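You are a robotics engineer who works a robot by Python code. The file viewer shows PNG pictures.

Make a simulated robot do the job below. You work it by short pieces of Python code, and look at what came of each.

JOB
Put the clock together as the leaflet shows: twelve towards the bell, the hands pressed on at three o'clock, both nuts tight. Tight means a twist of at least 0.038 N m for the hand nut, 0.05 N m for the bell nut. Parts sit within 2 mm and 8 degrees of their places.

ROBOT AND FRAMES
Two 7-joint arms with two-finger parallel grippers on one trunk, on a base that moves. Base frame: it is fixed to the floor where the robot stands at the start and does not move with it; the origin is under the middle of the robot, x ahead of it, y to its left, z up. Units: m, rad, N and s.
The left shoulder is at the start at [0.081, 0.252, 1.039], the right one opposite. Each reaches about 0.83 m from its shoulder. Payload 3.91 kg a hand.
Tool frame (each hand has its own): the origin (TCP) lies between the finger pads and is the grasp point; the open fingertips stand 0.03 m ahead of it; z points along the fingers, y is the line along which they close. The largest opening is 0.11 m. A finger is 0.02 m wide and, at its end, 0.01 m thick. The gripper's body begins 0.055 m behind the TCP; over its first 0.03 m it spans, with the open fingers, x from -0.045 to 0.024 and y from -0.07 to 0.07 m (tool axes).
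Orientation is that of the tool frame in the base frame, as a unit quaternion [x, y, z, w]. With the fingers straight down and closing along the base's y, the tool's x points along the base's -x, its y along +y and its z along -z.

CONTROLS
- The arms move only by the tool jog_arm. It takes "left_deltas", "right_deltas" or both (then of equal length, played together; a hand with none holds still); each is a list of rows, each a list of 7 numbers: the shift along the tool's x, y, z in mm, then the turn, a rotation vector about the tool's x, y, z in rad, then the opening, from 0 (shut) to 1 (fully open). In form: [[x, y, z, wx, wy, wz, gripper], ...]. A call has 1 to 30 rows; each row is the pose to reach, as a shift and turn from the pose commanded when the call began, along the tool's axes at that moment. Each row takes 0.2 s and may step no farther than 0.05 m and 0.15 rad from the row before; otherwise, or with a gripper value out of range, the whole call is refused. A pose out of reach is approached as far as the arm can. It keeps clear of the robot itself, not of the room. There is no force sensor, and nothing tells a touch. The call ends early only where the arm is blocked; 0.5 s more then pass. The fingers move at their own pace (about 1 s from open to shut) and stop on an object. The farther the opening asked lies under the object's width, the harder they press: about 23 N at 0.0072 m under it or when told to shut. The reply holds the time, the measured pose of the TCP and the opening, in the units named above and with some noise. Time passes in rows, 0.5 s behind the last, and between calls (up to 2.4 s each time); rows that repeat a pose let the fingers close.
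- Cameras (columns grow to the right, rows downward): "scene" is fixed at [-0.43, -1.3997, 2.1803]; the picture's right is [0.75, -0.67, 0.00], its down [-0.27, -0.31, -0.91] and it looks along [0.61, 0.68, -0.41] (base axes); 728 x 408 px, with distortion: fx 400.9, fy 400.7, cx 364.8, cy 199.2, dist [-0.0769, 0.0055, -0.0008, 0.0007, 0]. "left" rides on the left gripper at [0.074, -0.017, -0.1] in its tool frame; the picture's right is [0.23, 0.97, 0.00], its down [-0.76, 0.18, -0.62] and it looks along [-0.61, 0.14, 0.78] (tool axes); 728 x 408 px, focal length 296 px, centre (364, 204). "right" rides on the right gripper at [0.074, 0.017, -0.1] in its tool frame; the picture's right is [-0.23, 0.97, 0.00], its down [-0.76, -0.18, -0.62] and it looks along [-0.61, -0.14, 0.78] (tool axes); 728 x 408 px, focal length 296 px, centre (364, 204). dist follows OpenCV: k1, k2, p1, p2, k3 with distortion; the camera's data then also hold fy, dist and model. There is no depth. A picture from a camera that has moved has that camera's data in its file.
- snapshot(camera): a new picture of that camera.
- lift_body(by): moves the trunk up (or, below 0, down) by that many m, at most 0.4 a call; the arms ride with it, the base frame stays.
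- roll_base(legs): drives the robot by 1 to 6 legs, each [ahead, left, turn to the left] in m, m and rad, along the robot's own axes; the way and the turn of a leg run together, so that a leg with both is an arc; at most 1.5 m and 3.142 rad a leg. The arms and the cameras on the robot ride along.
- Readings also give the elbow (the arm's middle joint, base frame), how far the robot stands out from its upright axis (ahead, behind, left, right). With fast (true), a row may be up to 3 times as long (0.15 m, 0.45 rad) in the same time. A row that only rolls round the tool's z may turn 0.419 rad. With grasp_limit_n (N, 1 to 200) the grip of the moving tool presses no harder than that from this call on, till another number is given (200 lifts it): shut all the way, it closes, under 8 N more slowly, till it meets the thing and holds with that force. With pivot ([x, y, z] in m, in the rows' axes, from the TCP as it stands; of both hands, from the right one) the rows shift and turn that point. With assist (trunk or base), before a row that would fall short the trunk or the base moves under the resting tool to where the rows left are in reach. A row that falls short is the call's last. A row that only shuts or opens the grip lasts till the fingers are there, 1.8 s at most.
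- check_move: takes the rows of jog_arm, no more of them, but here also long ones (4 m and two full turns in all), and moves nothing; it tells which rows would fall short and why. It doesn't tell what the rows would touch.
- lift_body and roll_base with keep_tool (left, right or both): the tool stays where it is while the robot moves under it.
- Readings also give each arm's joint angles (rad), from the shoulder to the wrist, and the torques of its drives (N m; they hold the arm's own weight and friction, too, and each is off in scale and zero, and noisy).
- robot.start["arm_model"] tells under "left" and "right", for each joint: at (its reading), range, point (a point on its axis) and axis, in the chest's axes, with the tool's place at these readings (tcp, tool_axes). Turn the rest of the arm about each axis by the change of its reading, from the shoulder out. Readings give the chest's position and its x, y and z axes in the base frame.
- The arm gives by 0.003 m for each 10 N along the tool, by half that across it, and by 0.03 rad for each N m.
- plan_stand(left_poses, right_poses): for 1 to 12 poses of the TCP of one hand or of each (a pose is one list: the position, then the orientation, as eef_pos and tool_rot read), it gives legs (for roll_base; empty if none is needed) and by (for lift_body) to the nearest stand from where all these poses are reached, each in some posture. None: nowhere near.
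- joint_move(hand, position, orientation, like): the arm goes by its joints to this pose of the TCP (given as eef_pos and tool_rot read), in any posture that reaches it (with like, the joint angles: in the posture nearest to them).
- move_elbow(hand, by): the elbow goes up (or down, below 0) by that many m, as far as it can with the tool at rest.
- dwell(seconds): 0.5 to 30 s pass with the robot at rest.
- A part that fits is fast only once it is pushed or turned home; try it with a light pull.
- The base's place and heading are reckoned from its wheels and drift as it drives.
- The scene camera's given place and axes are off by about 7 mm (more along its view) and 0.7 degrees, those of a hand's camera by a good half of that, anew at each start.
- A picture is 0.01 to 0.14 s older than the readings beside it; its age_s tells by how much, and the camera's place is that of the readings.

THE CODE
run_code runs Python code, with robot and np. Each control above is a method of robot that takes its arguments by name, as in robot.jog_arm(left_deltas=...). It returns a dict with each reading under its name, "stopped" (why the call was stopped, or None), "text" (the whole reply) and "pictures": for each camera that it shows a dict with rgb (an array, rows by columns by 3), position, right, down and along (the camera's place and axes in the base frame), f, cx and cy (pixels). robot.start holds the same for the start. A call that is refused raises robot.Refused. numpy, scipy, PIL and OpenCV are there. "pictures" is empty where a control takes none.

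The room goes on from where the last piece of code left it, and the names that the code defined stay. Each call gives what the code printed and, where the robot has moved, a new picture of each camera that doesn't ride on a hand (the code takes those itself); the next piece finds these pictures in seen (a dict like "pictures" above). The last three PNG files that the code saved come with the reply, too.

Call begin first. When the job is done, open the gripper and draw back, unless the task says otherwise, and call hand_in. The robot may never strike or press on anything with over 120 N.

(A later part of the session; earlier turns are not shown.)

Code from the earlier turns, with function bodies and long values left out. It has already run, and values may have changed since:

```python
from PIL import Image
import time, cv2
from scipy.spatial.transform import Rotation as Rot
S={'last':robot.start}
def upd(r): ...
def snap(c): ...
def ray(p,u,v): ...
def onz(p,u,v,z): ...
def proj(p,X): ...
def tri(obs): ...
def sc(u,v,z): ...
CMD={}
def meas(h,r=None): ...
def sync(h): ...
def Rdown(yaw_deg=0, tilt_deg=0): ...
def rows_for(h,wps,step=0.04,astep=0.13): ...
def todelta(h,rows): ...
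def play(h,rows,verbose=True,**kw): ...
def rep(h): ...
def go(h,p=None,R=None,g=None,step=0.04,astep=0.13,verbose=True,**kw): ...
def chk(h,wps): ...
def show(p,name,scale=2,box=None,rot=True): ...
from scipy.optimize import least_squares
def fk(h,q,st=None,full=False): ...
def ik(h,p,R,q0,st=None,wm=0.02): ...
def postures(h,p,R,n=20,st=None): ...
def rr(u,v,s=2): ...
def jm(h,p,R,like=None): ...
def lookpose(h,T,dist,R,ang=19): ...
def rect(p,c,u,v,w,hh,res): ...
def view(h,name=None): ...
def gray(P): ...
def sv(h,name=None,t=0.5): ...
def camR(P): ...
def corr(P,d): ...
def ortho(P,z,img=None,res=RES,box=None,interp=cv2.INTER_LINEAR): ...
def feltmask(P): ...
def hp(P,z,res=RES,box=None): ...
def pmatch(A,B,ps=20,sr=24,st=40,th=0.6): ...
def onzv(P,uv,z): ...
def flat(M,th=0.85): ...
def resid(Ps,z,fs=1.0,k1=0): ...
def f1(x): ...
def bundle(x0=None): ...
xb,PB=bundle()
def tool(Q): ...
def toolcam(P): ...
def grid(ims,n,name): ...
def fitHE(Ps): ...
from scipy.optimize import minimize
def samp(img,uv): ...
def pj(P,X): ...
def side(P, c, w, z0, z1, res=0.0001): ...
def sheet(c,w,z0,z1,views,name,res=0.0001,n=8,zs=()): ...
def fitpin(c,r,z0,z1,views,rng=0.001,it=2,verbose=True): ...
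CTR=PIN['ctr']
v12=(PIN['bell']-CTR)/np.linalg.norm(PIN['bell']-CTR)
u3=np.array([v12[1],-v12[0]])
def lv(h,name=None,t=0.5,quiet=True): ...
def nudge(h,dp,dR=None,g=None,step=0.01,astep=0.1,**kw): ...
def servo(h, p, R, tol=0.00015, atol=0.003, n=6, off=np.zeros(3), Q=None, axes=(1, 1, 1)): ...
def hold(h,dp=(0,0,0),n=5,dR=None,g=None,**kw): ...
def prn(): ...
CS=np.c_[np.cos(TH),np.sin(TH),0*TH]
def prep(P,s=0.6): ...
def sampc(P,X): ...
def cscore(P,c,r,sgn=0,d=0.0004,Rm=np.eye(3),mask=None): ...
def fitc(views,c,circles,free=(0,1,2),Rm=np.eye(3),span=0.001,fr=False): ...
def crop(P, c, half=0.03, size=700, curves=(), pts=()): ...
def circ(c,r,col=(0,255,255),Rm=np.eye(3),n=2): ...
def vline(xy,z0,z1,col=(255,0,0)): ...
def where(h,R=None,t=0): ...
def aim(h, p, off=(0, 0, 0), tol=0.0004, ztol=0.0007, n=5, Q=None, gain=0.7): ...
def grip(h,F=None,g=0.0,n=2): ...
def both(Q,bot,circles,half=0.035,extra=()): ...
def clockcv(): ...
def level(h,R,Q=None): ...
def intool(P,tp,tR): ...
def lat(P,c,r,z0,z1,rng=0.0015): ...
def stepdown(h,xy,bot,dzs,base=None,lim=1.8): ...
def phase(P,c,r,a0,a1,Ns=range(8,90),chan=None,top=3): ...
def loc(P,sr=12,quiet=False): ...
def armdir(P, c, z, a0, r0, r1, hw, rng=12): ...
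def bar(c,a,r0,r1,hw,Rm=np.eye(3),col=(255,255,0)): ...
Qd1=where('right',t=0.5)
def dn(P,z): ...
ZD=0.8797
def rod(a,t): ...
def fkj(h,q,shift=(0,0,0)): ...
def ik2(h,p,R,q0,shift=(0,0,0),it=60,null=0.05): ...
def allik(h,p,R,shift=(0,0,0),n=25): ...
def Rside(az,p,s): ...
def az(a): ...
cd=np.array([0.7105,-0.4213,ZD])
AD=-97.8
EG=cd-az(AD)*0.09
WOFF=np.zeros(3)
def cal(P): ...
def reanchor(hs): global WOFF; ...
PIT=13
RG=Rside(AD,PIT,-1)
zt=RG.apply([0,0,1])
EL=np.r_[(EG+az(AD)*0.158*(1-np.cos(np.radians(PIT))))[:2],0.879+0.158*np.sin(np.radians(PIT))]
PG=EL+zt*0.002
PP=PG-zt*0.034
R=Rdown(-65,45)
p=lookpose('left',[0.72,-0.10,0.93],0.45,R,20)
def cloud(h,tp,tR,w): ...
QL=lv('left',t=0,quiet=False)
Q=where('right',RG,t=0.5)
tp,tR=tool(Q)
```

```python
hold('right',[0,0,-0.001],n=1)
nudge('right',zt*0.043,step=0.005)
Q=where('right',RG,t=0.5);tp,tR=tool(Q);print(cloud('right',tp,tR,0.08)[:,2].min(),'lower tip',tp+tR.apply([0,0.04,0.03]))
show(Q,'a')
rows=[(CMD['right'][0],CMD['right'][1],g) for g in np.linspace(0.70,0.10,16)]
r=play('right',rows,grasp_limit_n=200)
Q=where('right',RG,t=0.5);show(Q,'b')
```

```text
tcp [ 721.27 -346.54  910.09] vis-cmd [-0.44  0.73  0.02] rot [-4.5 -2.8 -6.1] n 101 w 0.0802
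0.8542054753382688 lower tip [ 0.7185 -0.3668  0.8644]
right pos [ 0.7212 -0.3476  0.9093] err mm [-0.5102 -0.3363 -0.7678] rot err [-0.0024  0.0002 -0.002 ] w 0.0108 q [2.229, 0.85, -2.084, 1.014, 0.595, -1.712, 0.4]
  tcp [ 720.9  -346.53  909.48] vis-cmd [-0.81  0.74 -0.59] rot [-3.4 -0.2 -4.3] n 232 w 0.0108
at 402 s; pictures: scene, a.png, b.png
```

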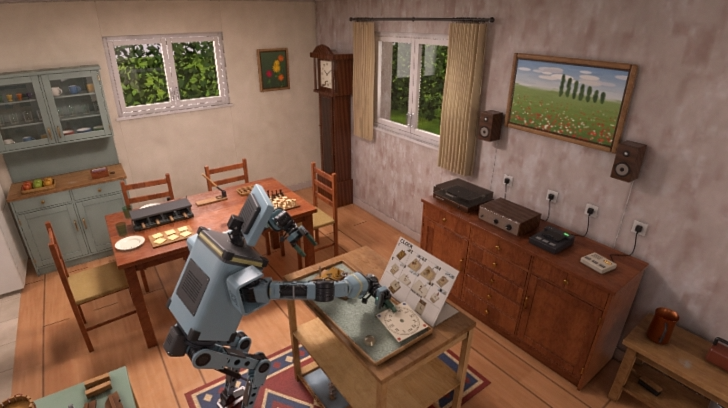

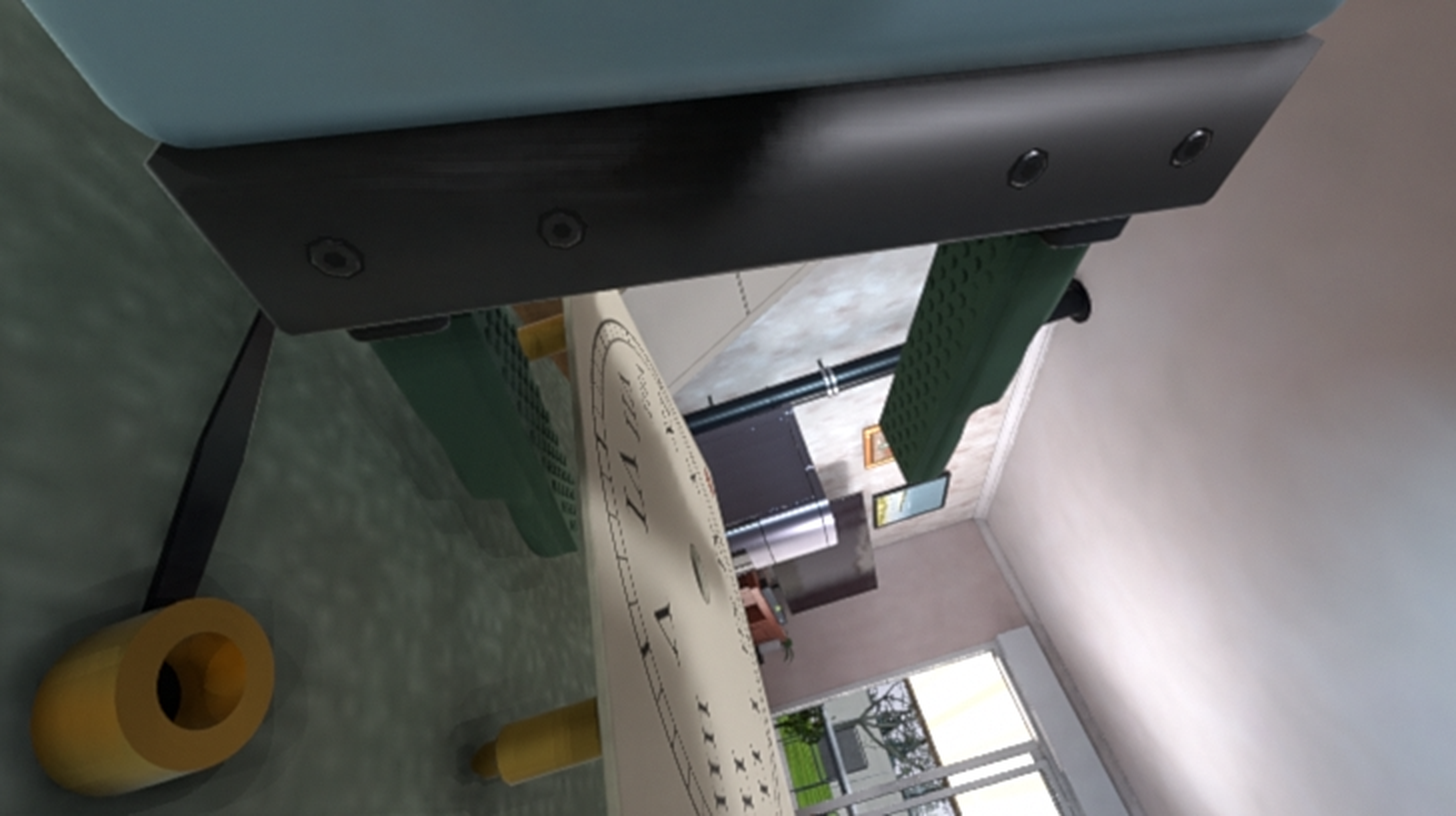

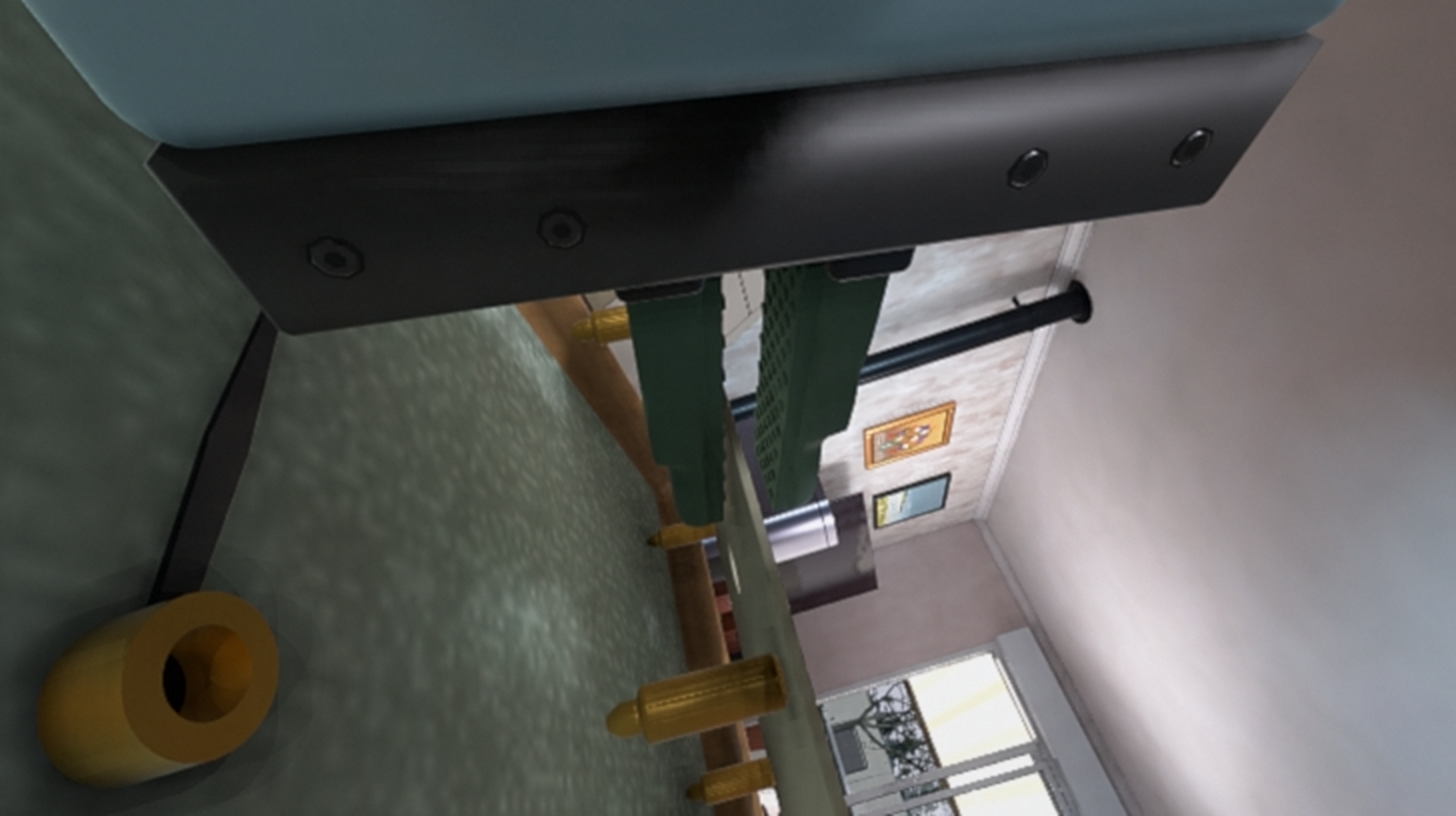

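```python
rows=[(CMD['right'][0],CMD['right'][1],g) for g in [0.07,0.05,0.03,0.0,0.0,0.0,0.0]]
r=play('right',rows);hold('right',n=4)
Qg=where('right',RG)
nudge('right',[0,0.002,0.012],step=0.003);Qh=where('right',RG,t=0.5)
nudge('right',[0,0.002,0.04],step=0.008)
go('right',CMD['right'][0]+[0,0,0.03],Rside(AD,0,-1),step=0.008,astep=0.04)
Q=where('right',t=0.5);show(Qg,'a');show(Q,'b');print(S['last']['right_joint torques'])
```

```text
right pos [ 0.7227 -0.3471  0.9103] err mm [0.9898 0.1637 0.2322] rot err [-0.0136  0.0013 -0.0049] w 0.0019 q [2.227, 0.845, -2.087, 1.007, 0.588, -1.714, 0.401]
  tcp [ 721.22 -346.84  910.57] vis-cmd [-0.49  0.42  0.5 ] rot [-15.6   2.4  -5.6] n 229 w 0.0018
loc failed 0
  tcp [ 720.52 -345.78  923.69] vis-cmd [-1.19 -0.52  1.62] rot [ 2.  -0.9 -4.1] n None w 0.0019
right pos [ 0.7213 -0.3432  0.9906] err mm [-0.4102  0.0637 -1.4678] rot err [ 0.0003  0.0042 -0.0012] w 0.0019 q [2.396, 0.846, -2.215, 1.086, 0.461, -1.826, 0.332]
  tcp [ 720.4  -340.75  992.68] vis-cmd [-1.31  2.52  0.61] rot [ 2.6  2.8 -2.2] n 18 w 0.0019
[19.28, -3.08, 4.16, -3.07, -1.56, -0.61, 0.02]
at 410 s; pictures: scene, a.png, b.png
```

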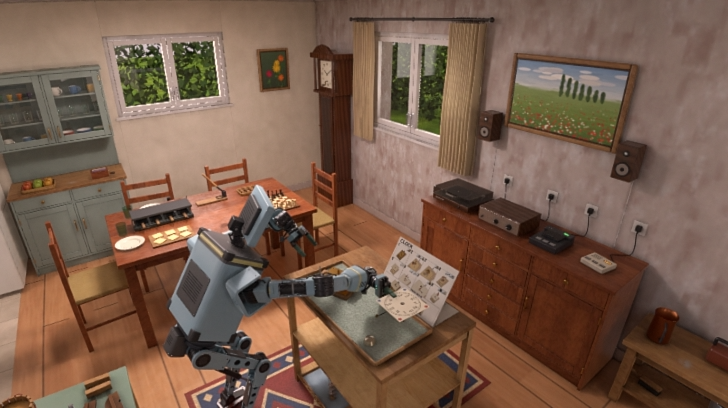

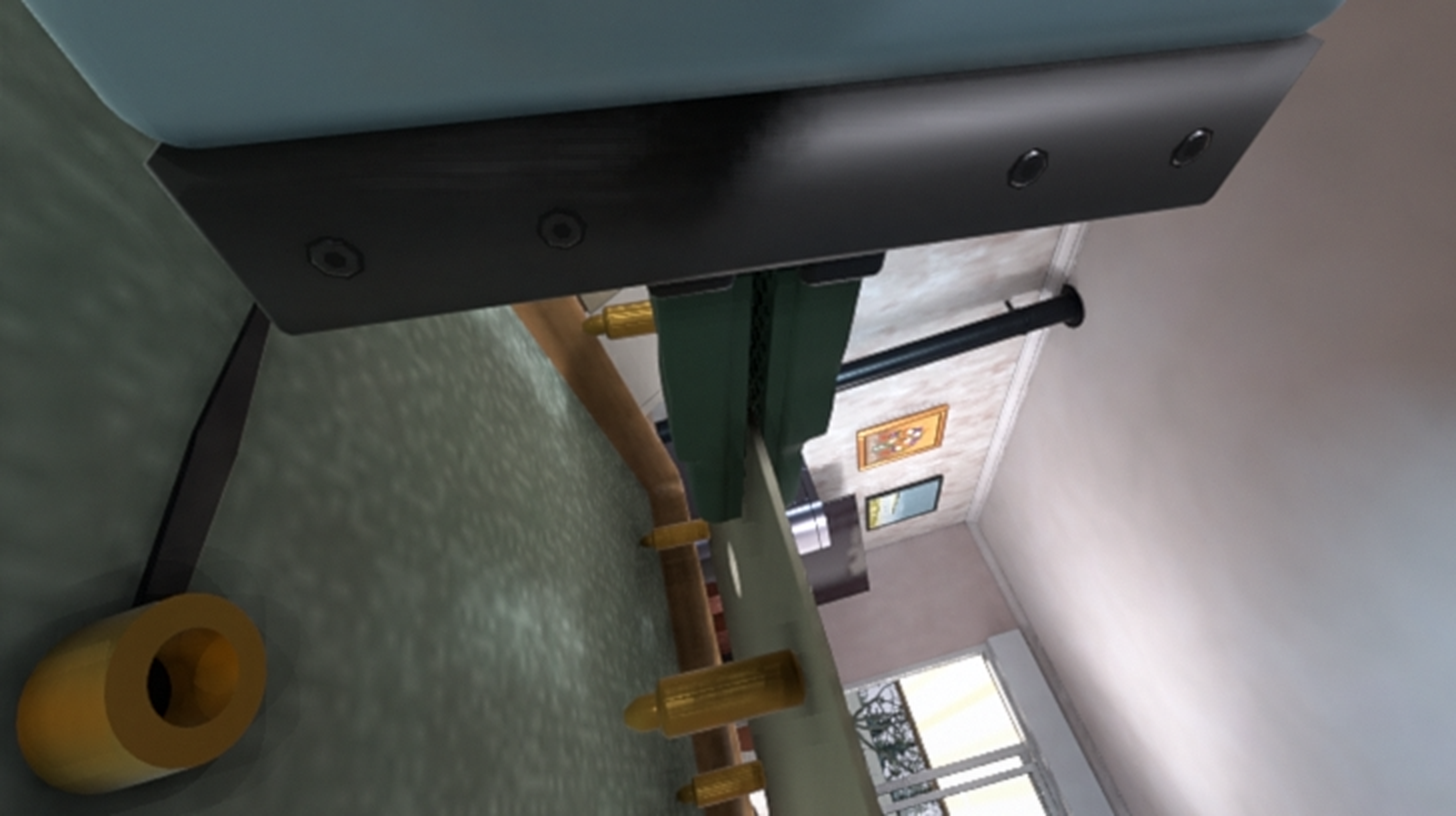

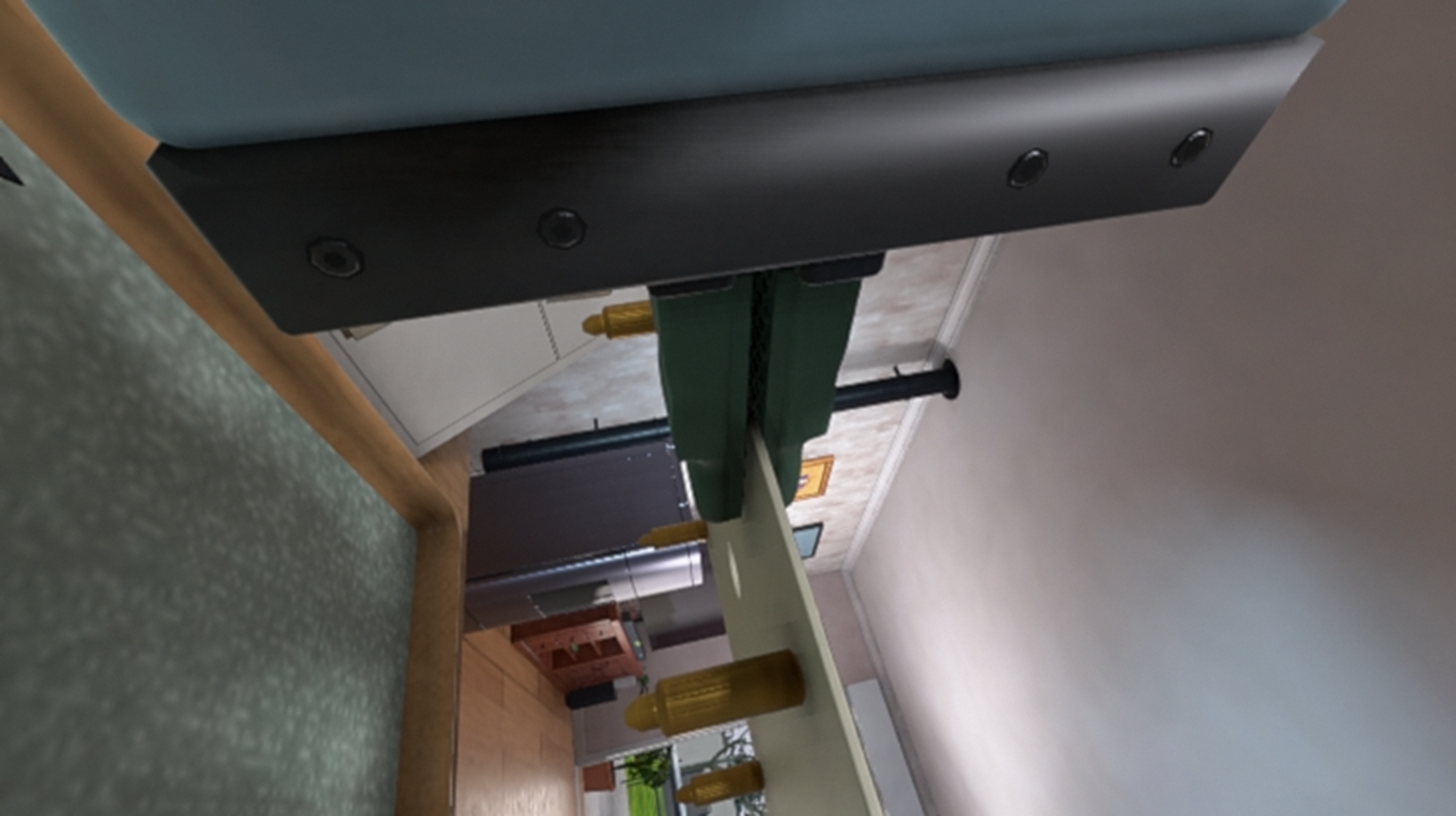

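```python
DC=np.array([0,0,0.088])
def dialpose(c,a): R=Rside(a,0,-1);return np.array(c)-R.apply(DC),R
def dialpath(wps,step=0.02,astep=4):
    p,R=CMD['right'];c=p+R.apply(DC);z=R.apply([0,0,1]);a=np.degrees(np.arctan2(z[1],z[0]));rows=[]
    for c2,a2 in wps:
        c2=np.array(c2);n=int(max(np.ceil(np.linalg.norm(c2-c)/step),np.ceil(abs(a2-a)/astep)))
        for i in range(1,n+1):
            rows.append((*dialpose(c+(c2-c)*i/n,a+(a2-a)*i/n),0.0))
        c,a=c2,a2
    return rows
go('left',[0.55,0.47,1.09],Rdown(-55,40))
wps=[([0.70,-0.42,1.03],-95),([0.70,-0.30,1.03],-55),([0.735,-0.14,1.03],0)]
print(chk('right',[dialpose(*w) for w in wps]))
r=play('right',dialpath(wps));print(r['right_elbow'])
```

```text
left pos [0.5494 0.468  1.0905] err mm [-0.6 -2.   0.5] rot err [-0.0024 -0.0005 -0.0011] w 0.11 q [2.119, 0.876, -0.777, 2.243, -1.395, 1.539, -2.691]
every row is in reach
right pos [ 0.6462 -0.1397  1.0294] err mm [-0.8  0.3 -0.6] rot err [ 0.004  0.002 -0.002] w 0.0019 q [2.536, 1.799, -1.922, 2.3, 0.072, -0.527, -0.14]
[0.1784, -0.2631, 1.0096]
at 419 s; pictures: scene
```

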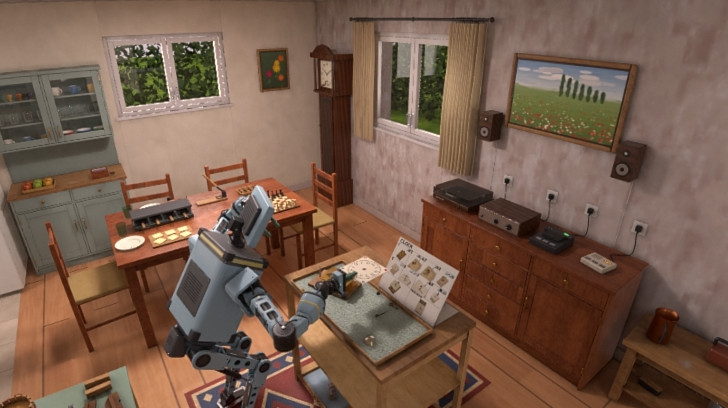

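```python
r=upd(robot.roll_base(legs=[[0.0,-0.30,0]]));print(r['stopped'],r['robot x, y, heading'],r['right_gripper_width']);sync('left');sync('right')
go('left',[0.56,0.25,1.10],Rdown(-55,30))
reanchor(['left'])
wps=[([0.745,-0.36,1.03],8),([0.75,-0.17,1.03],50),([0.71,-0.03,1.03],90),([*CTR,1.03],106.5)]
print(chk('right',[dialpose(*w) for w in wps]+[dialpose([*CTR,0.944],106.5)]))
```

```text
None [0.1287, 0.0202, 0.012] 0.0019
left pos [0.5606 0.2528 1.0976] err mm [ 0.6  2.8 -2.4] rot err [-0.0036  0.0043 -0.0087] w 0.11 q [2.157, 0.984, -0.764, 2.079, -1.243, 1.744, -2.915]
loc left n 349 res 0.036 dpos [0.61 0.47 0.18] drot [-1.3 -2.7  2.4]
WOFF [-0.0005 -0.0006 -0.0055]
every row is in reach
at 423 s; pictures: scene
```

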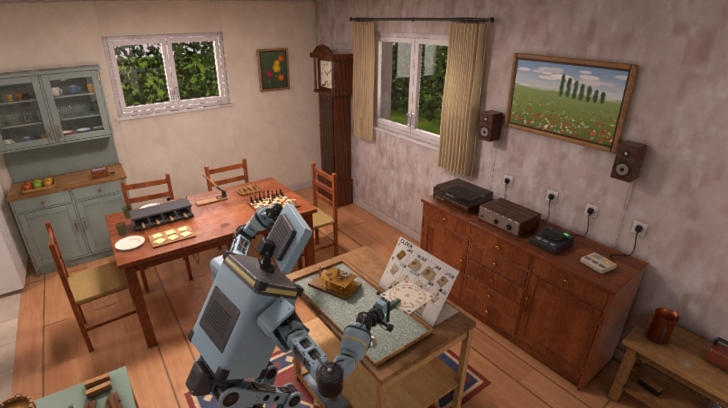

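```python
WOFF[2]=-0.003
for w in wps:
    r=play('right',dialpath([w]));print(r['right_elbow'])
    if r['right_elbow'][2]<0.96: break
Q=where('right',t=0.5);show(Q,'a');QL=lv('left','b',t=0,quiet=False)
```

```text
right pos [ 0.6586 -0.3729  1.0297] err mm [ 0.7436 -0.6528 -0.3   ] rot err [-0.0001  0.002  -0.0016] w 0.0019 q [2.517, 1.71, -1.927, 2.354, 0.024, -0.531, -0.072]
[0.2078, -0.5653, 1.0213]
right pos [ 0.6918 -0.2368  1.0305] err mm [-1.6347  0.6119  0.5   ] rot err [ 0.0028  0.0035 -0.0017] w 0.0019 q [1.794, 1.379, -1.169, 2.056, -0.37, 0.206, 0.335]
[0.3136, -0.5502, 1.0125]
right pos [ 0.7112 -0.117   1.0284] err mm [ 1.2  1.  -1.6] rot err [-0.0028  0.0014 -0.0042] w 0.0019 q [1.861, 0.876, -1.133, 1.567, -0.347, 0.937, 0.251]
[0.4503, -0.4643, 0.9763]
right pos [ 0.7158 -0.0604  1.0303] err mm [0.8657 1.322  0.3   ] rot err [ 0.0026  0.0018 -0.0028] w 0.0019 q [1.936, 0.616, -1.183, 1.283, -0.314, 1.241, 0.199]
[0.5026, -0.3961, 0.9808]
loc failed 3
  tcp [ 714.12  -61.67 1031.83] vis-cmd [-0.81  0.06  1.83] rot [ 3.1  2.3 -9.1] n None w 0.0019
loc left n 339 res 0.04 dpos [1.12 0.41 0.13] drot [-1.4 -2.1  2.1]
at 434 s; pictures: scene, a.png, b.png
```

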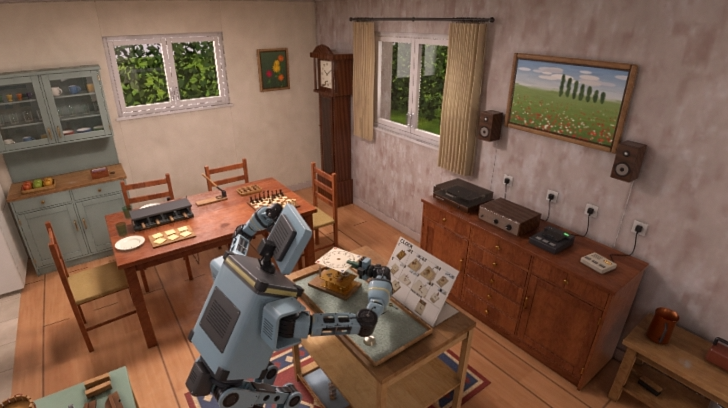

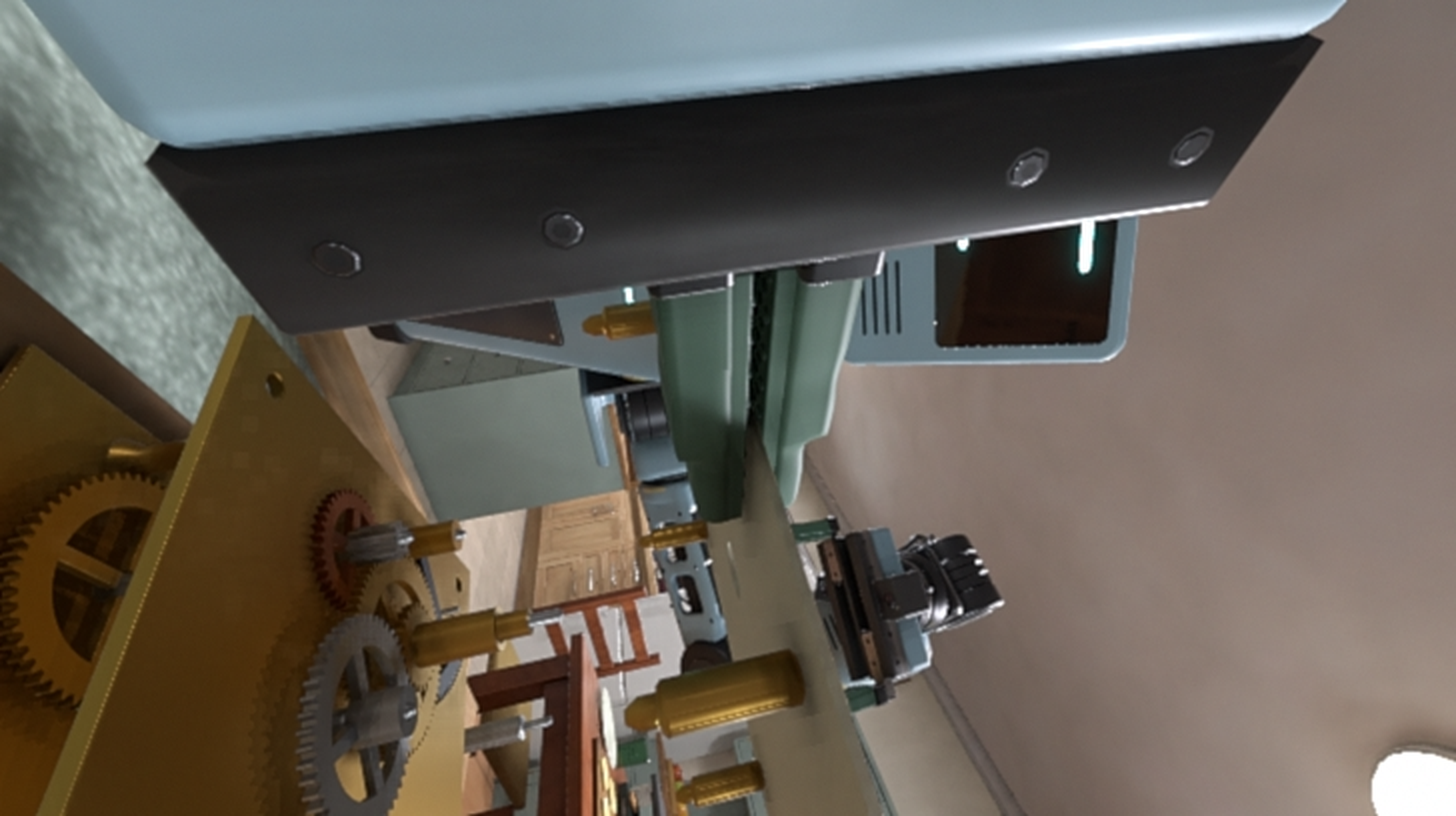

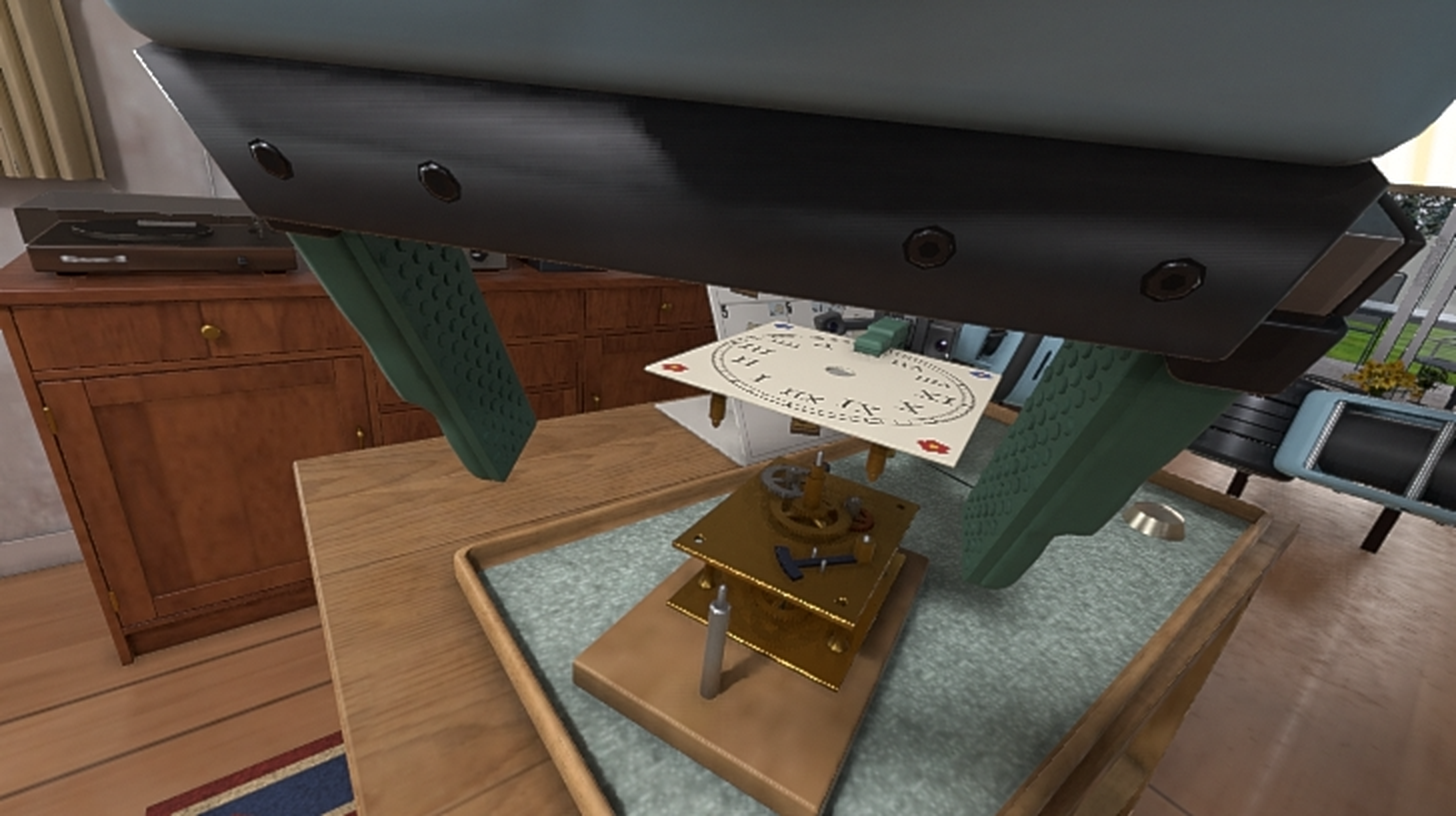

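```python
r=upd(robot.move_elbow(hand='right',by=0.10));print(r['right_elbow'],r['right_joint angles'],r['stopped']);rep('right')
# dial frame from its printed ring
def ringscore(P,c,r):
    L=lambda q:np.log(sampc(P,c+CS*q).sum(-1)+15)
    ok=np.array([(5<u<723 and 5<v<250) for u,v in pj(P,c+CS*r)])
    return ((L(r+0.0012)+L(r-0.0012))/2-L(r))[ok].mean()
s=minimize(lambda x:-sum(ringscore(P,np.array([cd[0]+x[0]/1000,cd[1]+x[1]/1000,ZD]),x[2+k]/1000) for P in (PB[10],Qd1) for k in(0,1)),[0,0,83.5,77.8],method='Nelder-Mead',options=dict(initial_simplex=np.array([0,0,83.5,77.8])+np.vstack([np.zeros(4),np.eye(4)*0.5])))
print(s.x,s.fun);cd2=cd+[s.x[0]/1000,s.x[1]/1000,0]
def ticks(P,a):
    X=np.array([cd2+az(a+30*k)*r for k in range(12) for r in(0.0795,0.081,0.0825)]);uv=proj(P,X);ok=uv[:,1]>3
    return np.log(sampc(P,X).sum(-1))[ok].mean()
aa=np.arange(-99.5,-96,0.02)
for P in (PB[10],Qd1): print(aa[np.argmin([ticks(P,a) for a in aa])])
R=Rdown(-60,22);p=lookpose('left',[0.68,0.04,0.96],0.30,R,20);print(p)
```

```text
[0.501, -0.3979, 1.077] [2.327, 0.623, -1.883, 1.274, 0.25, 1.236, -0.169] None
right pos [ 0.7164 -0.0611  1.0312] err mm [1.4657 0.622  1.2   ] rot err [-0.003   0.001  -0.0028] w 0.0019 q [2.327, 0.623, -1.883, 1.274, 0.25, 1.236, -0.169]
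[-0.142  -0.047  83.2252 77.5012] -0.7861248254776001
-97.82000000000033
-97.76000000000035
[0.6234 0.1156 1.117 ]
at 436 s; pictures: scene
```

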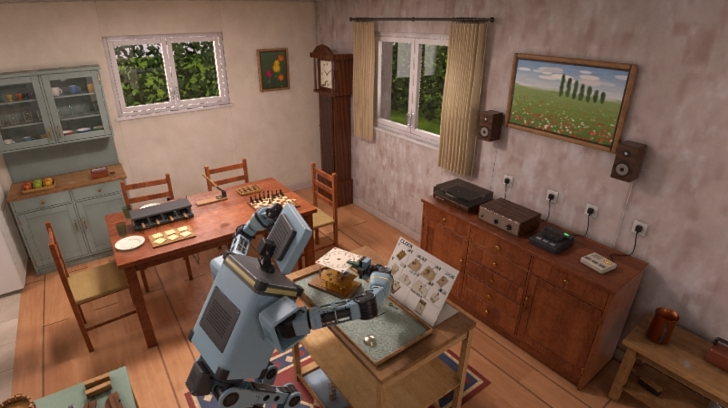

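```python
play('right',dialpath([([*CTR,0.992],106.5)],step=0.008));print(S['last']['right_elbow'])
go('left',p,R)
QL=lv('left','a',quiet=False)
DR=0.0003;DN=620
def dortho(P,c,Rm,img):
    R=np.array([P['right'],P['down'],P['along']]);K=np.array([[P['f'],0,P['cx']-.5],[0,P['f'],P['cy']-.5],[0,0,1]])
    o=c+Rm@np.array([-(DN-1)/2*DR,(DN-1)/2*DR,0]);A=np.c_[Rm[:,0]*DR,-Rm[:,1]*DR,o-P['position']];H=K@R@A
    return cv2.warpPerspective(img,H,(DN,DN),flags=cv2.INTER_CUBIC|cv2.WARP_INVERSE_MAP),H
def dframe(a): return np.c_[az(a-90),az(a),[0,0,1]]
def dhp(P,c,Rm):
    o,H=dortho(P,c,Rm,np.log(gray(P)+10));rgb=dortho(P,c,Rm,P['rgb'])[0].astype(np.float32)
    b=cv2.GaussianBlur(rgb,(0,0),5);m=((b[...,0]>b[...,1]*0.97)&(b.sum(-1)>150)).astype(np.uint8)
    m[:15]=0;m[-15:]=0;m[:,:15]=0;m[:,-15:]=0;cv2.circle(m,(DN//2,DN//2),45,0,-1)
    return (cv2.GaussianBlur(o,(0,0),1.5)-cv2.GaussianBlur(o,(0,0),8)).astype(np.float32),m.astype(np.float32),H
TPL=dhp(PB[10],cd2,dframe(-97.79))
def dloc(P,c,Rm,sr=20,verbose=True):
    for it in range(3):
        m=pmatch((TPL[0],TPL[1],np.eye(3)),dhp(P,c,Rm),ps=22,sr=sr if it==0 else 5,st=14,th=0.75) if False else dmatch(dhp(P,c,Rm),sr if it==0 else 5)
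        X=m[:,:3];uv=m[:,3:5]
        def f(d): return (proj(P,c+d[:3]+X@(Rot.from_rotvec(d[3:]).as_matrix()@Rm).T)-uv).ravel()
        s=least_squares(f,np.zeros(6),loss='cauchy',f_scale=0.3 if it else 1,x_scale=0.001);c=c+s.x[:3];Rm=Rot.from_rotvec(s.x[3:]).as_matrix()@Rm
    if verbose: print('  dial n',len(m),'res px',round(np.median(np.abs(s.fun)),3),'c',np.round(c*1000,2),'az',round(np.degrees(np.arctan2(Rm[1,1],Rm[0,1])),2),'normal',np.round(Rm[:2,2]*1000,1))
    return c,Rm
def dmatch(Bh,sr,ps=24):
    b,mb,H=Bh;a,ma,_=TPL;ok=cv2.erode((ma*mb).astype(np.uint8),np.ones((2*ps+1,2*ps+1),np.uint8));out=[];bp=np.pad(b,sr)
    for r in range(ps,DN-ps,16):
        for c in range(ps,DN-ps,16):
            t=a[r-ps:r+ps+1,c-ps:c+ps+1]
            if not ok[r,c] or t[8:-8,8:-8].std()<0.05: continue
            n=cv2.matchTemplate(bp[r-ps:r+ps+2*sr+1,c-ps:c+ps+2*sr+1],t,cv2.TM_CCOEFF_NORMED);_,mx,_,(j,i)=cv2.minMaxLoc(n)
            if mx<0.75 or not(0<i<2*sr and 0<j<2*sr): continue
            dj=0.5*(n[i,j-1]-n[i,j+1])/(n[i,j-1]-2*mx+n[i,j+1]);di=0.5*(n[i-1,j]-n[i+1,j])/(n[i-1,j]-2*mx+n[i+1,j])
            q=H@[c+j+dj-sr,r+i+di-sr,1];out.append([(c-(DN-1)/2)*DR,((DN-1)/2-r)*DR,0,*(q[:2]/q[2]+.5)])
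    return np.array(out)
dloc(Qd1,cd2,dframe(-97.79))
dc,dR=dloc(QL,np.r_[CTR,0.993],dframe(106.5))
hv=[PB[i] for i in (11,12,13,14,19,20,21,22,27)]
HOLE={}
for a in(-1,1):
    for b in(-1,1):
        c=np.r_[CTR+a*0.05*u3+b*0.068*v12,0.9176]
        vs=[P for P in hv if 8<proj(P,c)[0][0]<720 and 8<proj(P,c)[0][1]<230 and (lambda s:s[0]>s[1]*1.1)(sampc(P,c+CS*0.007).min(0)*0+sampc(P,c+CS*0.007).mean(0))]
        HOLE[a,b]=fitc(vs,c,[(0,0.0037,0)],free=(0,1),fr=True,span=0.0005);print(len(vs),(HOLE[a,b][:2]-CTR)@u3,(HOLE[a,b][:2]-CTR)@v12)
Image.fromarray(np.hstack([dortho(PB[10],cd2,dframe(-97.79),PB[10]['rgb'])[0],dortho(QL,dc,dR,QL['rgb'])[0]])).save('b.png')
```

```text
right pos [ 0.7153 -0.0607  0.9912] err mm [ 0.3657  1.022  -0.8   ] rot err [-0.003   0.001  -0.0028] w 0.0019 q [2.251, 0.618, -1.876, 1.262, 0.225, 1.236, -0.225]
[0.5071, -0.3941, 1.0537]
left pos [0.6256 0.117  1.1135] err mm [ 2.195   1.3901 -3.4583] rot err [ 0.0022 -0.0003  0.0044] w 0.11 q [2.3, 0.492, -0.984, 1.733, -1.41, 1.819, -2.88]
loc left n 303 res 0.039 dpos [-0.57 -0.49 -0.13] drot [-0.3  0.3  0. ]
  dial n 461 res px 0.024 c [ 710.37 -421.37  879.68] az -97.79 normal [ 0.3 -0.2]
  dial n 465 res px 0.034 c [690.42  18.76 992.6 ] az 106.46 normal [2. 4.]
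fit [661.26 -56.68 917.6 ] [3.29] 0.746
8 -0.05007258799690815 -0.06789371467932766
fit [622.64  73.78 917.6 ] [3.61] 0.696
1 -0.049972127824688226 0.06816012557472248
fit [756.51 -27.99 917.6 ] [3.72] 0.674
8 0.04940782927546838 -0.06749521309552725
fit [718.09 101.84 917.6 ] [3.67] 0.675
7 0.049519211030157835 0.06790188787026946
at 439 s; pictures: scene, a.png, b.png
```

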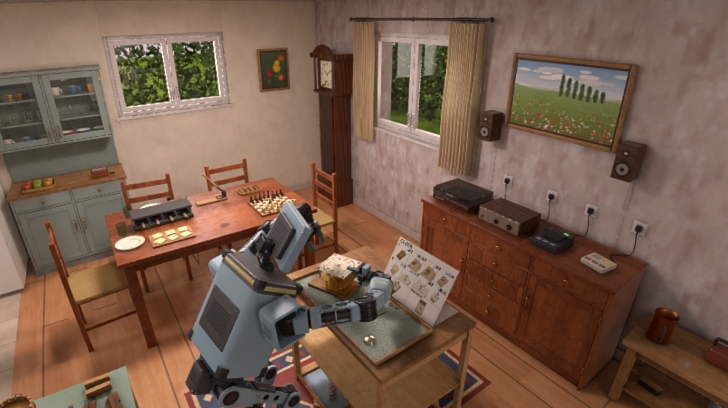

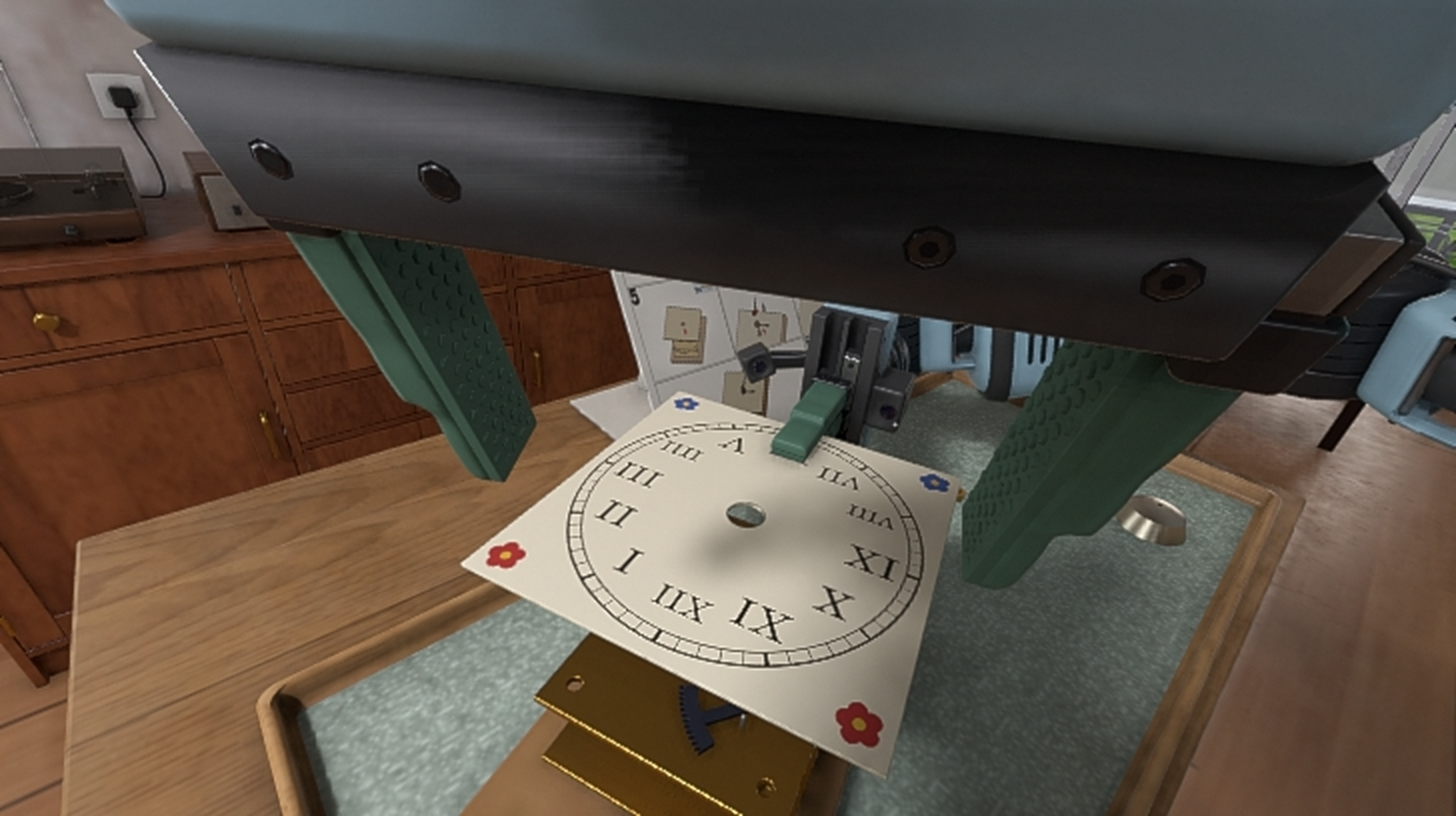

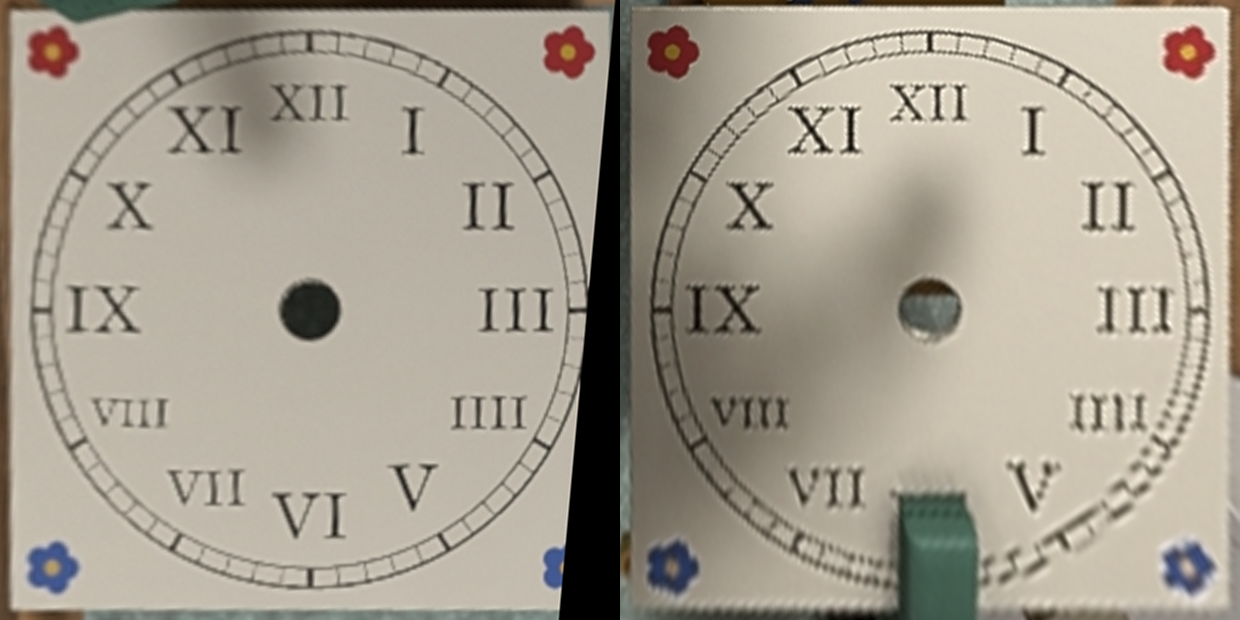

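```python
DT=CTR-0.0001*u3
DS=dict(c=dc,R=dR,cmd=CMD['right'][0].copy())
def dsee():
    QL=lv('left',t=0);c,Rm=dloc(QL,DS['c']+CMD['right'][0]-DS['cmd'],DS['R'],sr=14);DS.update(c=c,R=Rm,cmd=CMD['right'][0].copy(),Q=QL)
    pegs=[(c+Rm@[a*.05,b*.068,-.031])[:2]-(DT+a*.05*u3+b*.068*v12) for a in(-1,1) for b in(-1,1)]
    DS['pegs']=np.array(pegs);print('     peg err',np.round(np.array(pegs).ravel()*1000,1),'z vis-cmd %.2f'%((c[2]-CMD['right'][0][2])*1000),'tq',S['last']['right_joint torques'])
    return c,Rm
def daim(z,tol=0.0006,ztol=0.001,n=5,atol=0.004):
    for i in range(n+1):
        c,Rm=dsee();e=np.r_[DT,z]-c;eR=Rot.from_matrix(dframe(106.5)@Rm.T);a=eR.as_rotvec()
        if (np.linalg.norm(DS['pegs'],axis=1).max()<tol and abs(e[2])<ztol and np.abs(a).max()<atol*1.5) or i==n: return
        if np.abs(a).max()<atol: eR=Rot.identity()
        lever=c-CMD['right'][0];dp=e*(1 if np.linalg.norm(e)>0.002 else 0.7)+lever-eR.apply(lever)
        nudge('right',dp,eR,step=0.004);hold('right',n=1)
daim(0.985,tol=0.0012,ztol=0.002)
daim(0.970,tol=0.0012,ztol=0.002)
daim(0.960,tol=0.001,ztol=0.0015)
daim(0.9535,tol=0.0006,ztol=0.0008)
Q=lv('right','a',t=0);show(DS['Q'],'b');print(S['last']['right_elbow'])
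```

```text
dial n 461 res px 0.032 c [690.41  18.77 992.6 ] az 106.47 normal [2. 4.]
     peg err [ 0.4 -3.9  0.6 -3.9  0.4 -4.1  0.6 -4. ] z vis-cmd 0.60 tq [20.92, -0.03, 7.82, -0.87, 1.63, 0.41, 0.02]
  dial n 473 res px 0.032 c [689.7   22.73 984.59] az 106.45 normal [1.6 3.9]
     peg err [-0.3  0.  -0.1  0.1 -0.3 -0.1 -0.1 -0.1] z vis-cmd 0.19 tq [20.78, -0.69, 7.75, -0.74, 1.61, 0.43, 0.03]
  dial n 469 res px 0.032 c [689.68  22.72 984.6 ] az 106.45 normal [1.6 3.9]
     peg err [-0.3  0.  -0.1  0.1 -0.3 -0.1 -0.1 -0.1] z vis-cmd 0.20 tq [20.78, -0.69, 7.75, -0.74, 1.61, 0.43, 0.03]
  dial n 476 res px 0.028 c [690.44  22.53 970.91] az 106.45 normal [2.1 3.9]
     peg err [ 0.4 -0.2  0.6 -0.1  0.5 -0.3  0.6 -0.3] z vis-cmd 1.11 tq [21.37, -0.38, 7.74, -0.44, 1.62, 0.44, 0.01]
  dial n 475 res px 0.029 c [690.47  22.52 970.91] az 106.45 normal [2.4 3.7]
     peg err [ 0.4 -0.2  0.6 -0.1  0.5 -0.3  0.7 -0.3] z vis-cmd 1.11 tq [21.37, -0.38, 7.74, -0.44, 1.62, 0.44, 0.01]
  dial n 480 res px 0.031 c [688.97  23.2  959.98] az 106.46 normal [1.6 3.9]
     peg err [-1.   0.5 -0.9  0.5 -1.   0.4 -0.8  0.4] z vis-cmd 1.09 tq [21.4, -0.36, 7.6, -0.41, 1.59, 0.47, 0.05]
  dial n 474 res px 0.033 c [688.7   22.47 959.15] az 106.46 normal [2.5 3.8]
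     peg err [-1.3 -0.2 -1.2 -0.2 -1.3 -0.4 -1.1 -0.3] z vis-cmd 0.25 tq [20.96, 0.11, 7.7, -0.73, 1.6, 0.51, 0.03]
  dial n 485 res px 0.027 c [689.75  21.7  959.32] az 106.43 normal [2.3 4. ]
     peg err [-0.3 -1.  -0.1 -0.9 -0.3 -1.2 -0.  -1.1] z vis-cmd -0.18 tq [20.61, -0.51, 7.75, -0.28, 1.62, 0.48, 0.01]
  dial n 473 res px 0.029 c [689.75  23.17 960.49] az 106.46 normal [2.2 3.6]
     peg err [-0.3  0.5 -0.1  0.5 -0.2  0.4 -0.1  0.4] z vis-cmd 0.52 tq [21.01, -0.03, 7.74, -0.44, 1.6, 0.48, 0.0]
  dial n 473 res px 0.029 c [689.76  23.17 960.49] az 106.46 normal [2.2 3.5]
     peg err [-0.3  0.5 -0.1  0.5 -0.2  0.4 -0.1  0.4] z vis-cmd 0.52 tq [21.01, -0.03, 7.74, -0.44, 1.6, 0.48, 0.0]
  dial n 482 res px 0.029 c [690.54  22.76 953.23] az 106.45 normal [2.4 3.9]
     peg err [ 0.5  0.1  0.7  0.1  0.5 -0.1  0.7 -0. ] z vis-cmd 0.25 tq [21.26, -0.04, 7.61, -0.47, 1.62, 0.52, 0.04]
  dial n 480 res px 0.031 c [690.58  22.71 953.31] az 106.45 normal [2.5 4. ]
     peg err [ 0.5  0.   0.7  0.1  0.6 -0.1  0.8 -0.1] z vis-cmd 0.13 tq [20.99, 0.2, 7.67, -0.38, 1.61, 0.5, 0.01]
  dial n 479 res px 0.028 c [689.47  22.44 953.48] az 106.45 normal [1.9 3.9]
     peg err [-0.6 -0.3 -0.4 -0.2 -0.5 -0.4 -0.3 -0.3] z vis-cmd 0.18 tq [21.03, -0.54, 7.74, -0.67, 1.62, 0.58, 0.07]
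  dial n 478 res px 0.029 c [689.75  22.49 953.61] az 106.44 normal [2.5 3.9]
     peg err [-0.3 -0.2 -0.1 -0.2 -0.3 -0.4 -0.1 -0.3] z vis-cmd 0.29 tq [20.99, -0.48, 7.72, -0.7, 1.6, 0.6, 0.06]
[0.5116, -0.3894, 1.036]
at 449 s; pictures: scene, a.png, b.png
```

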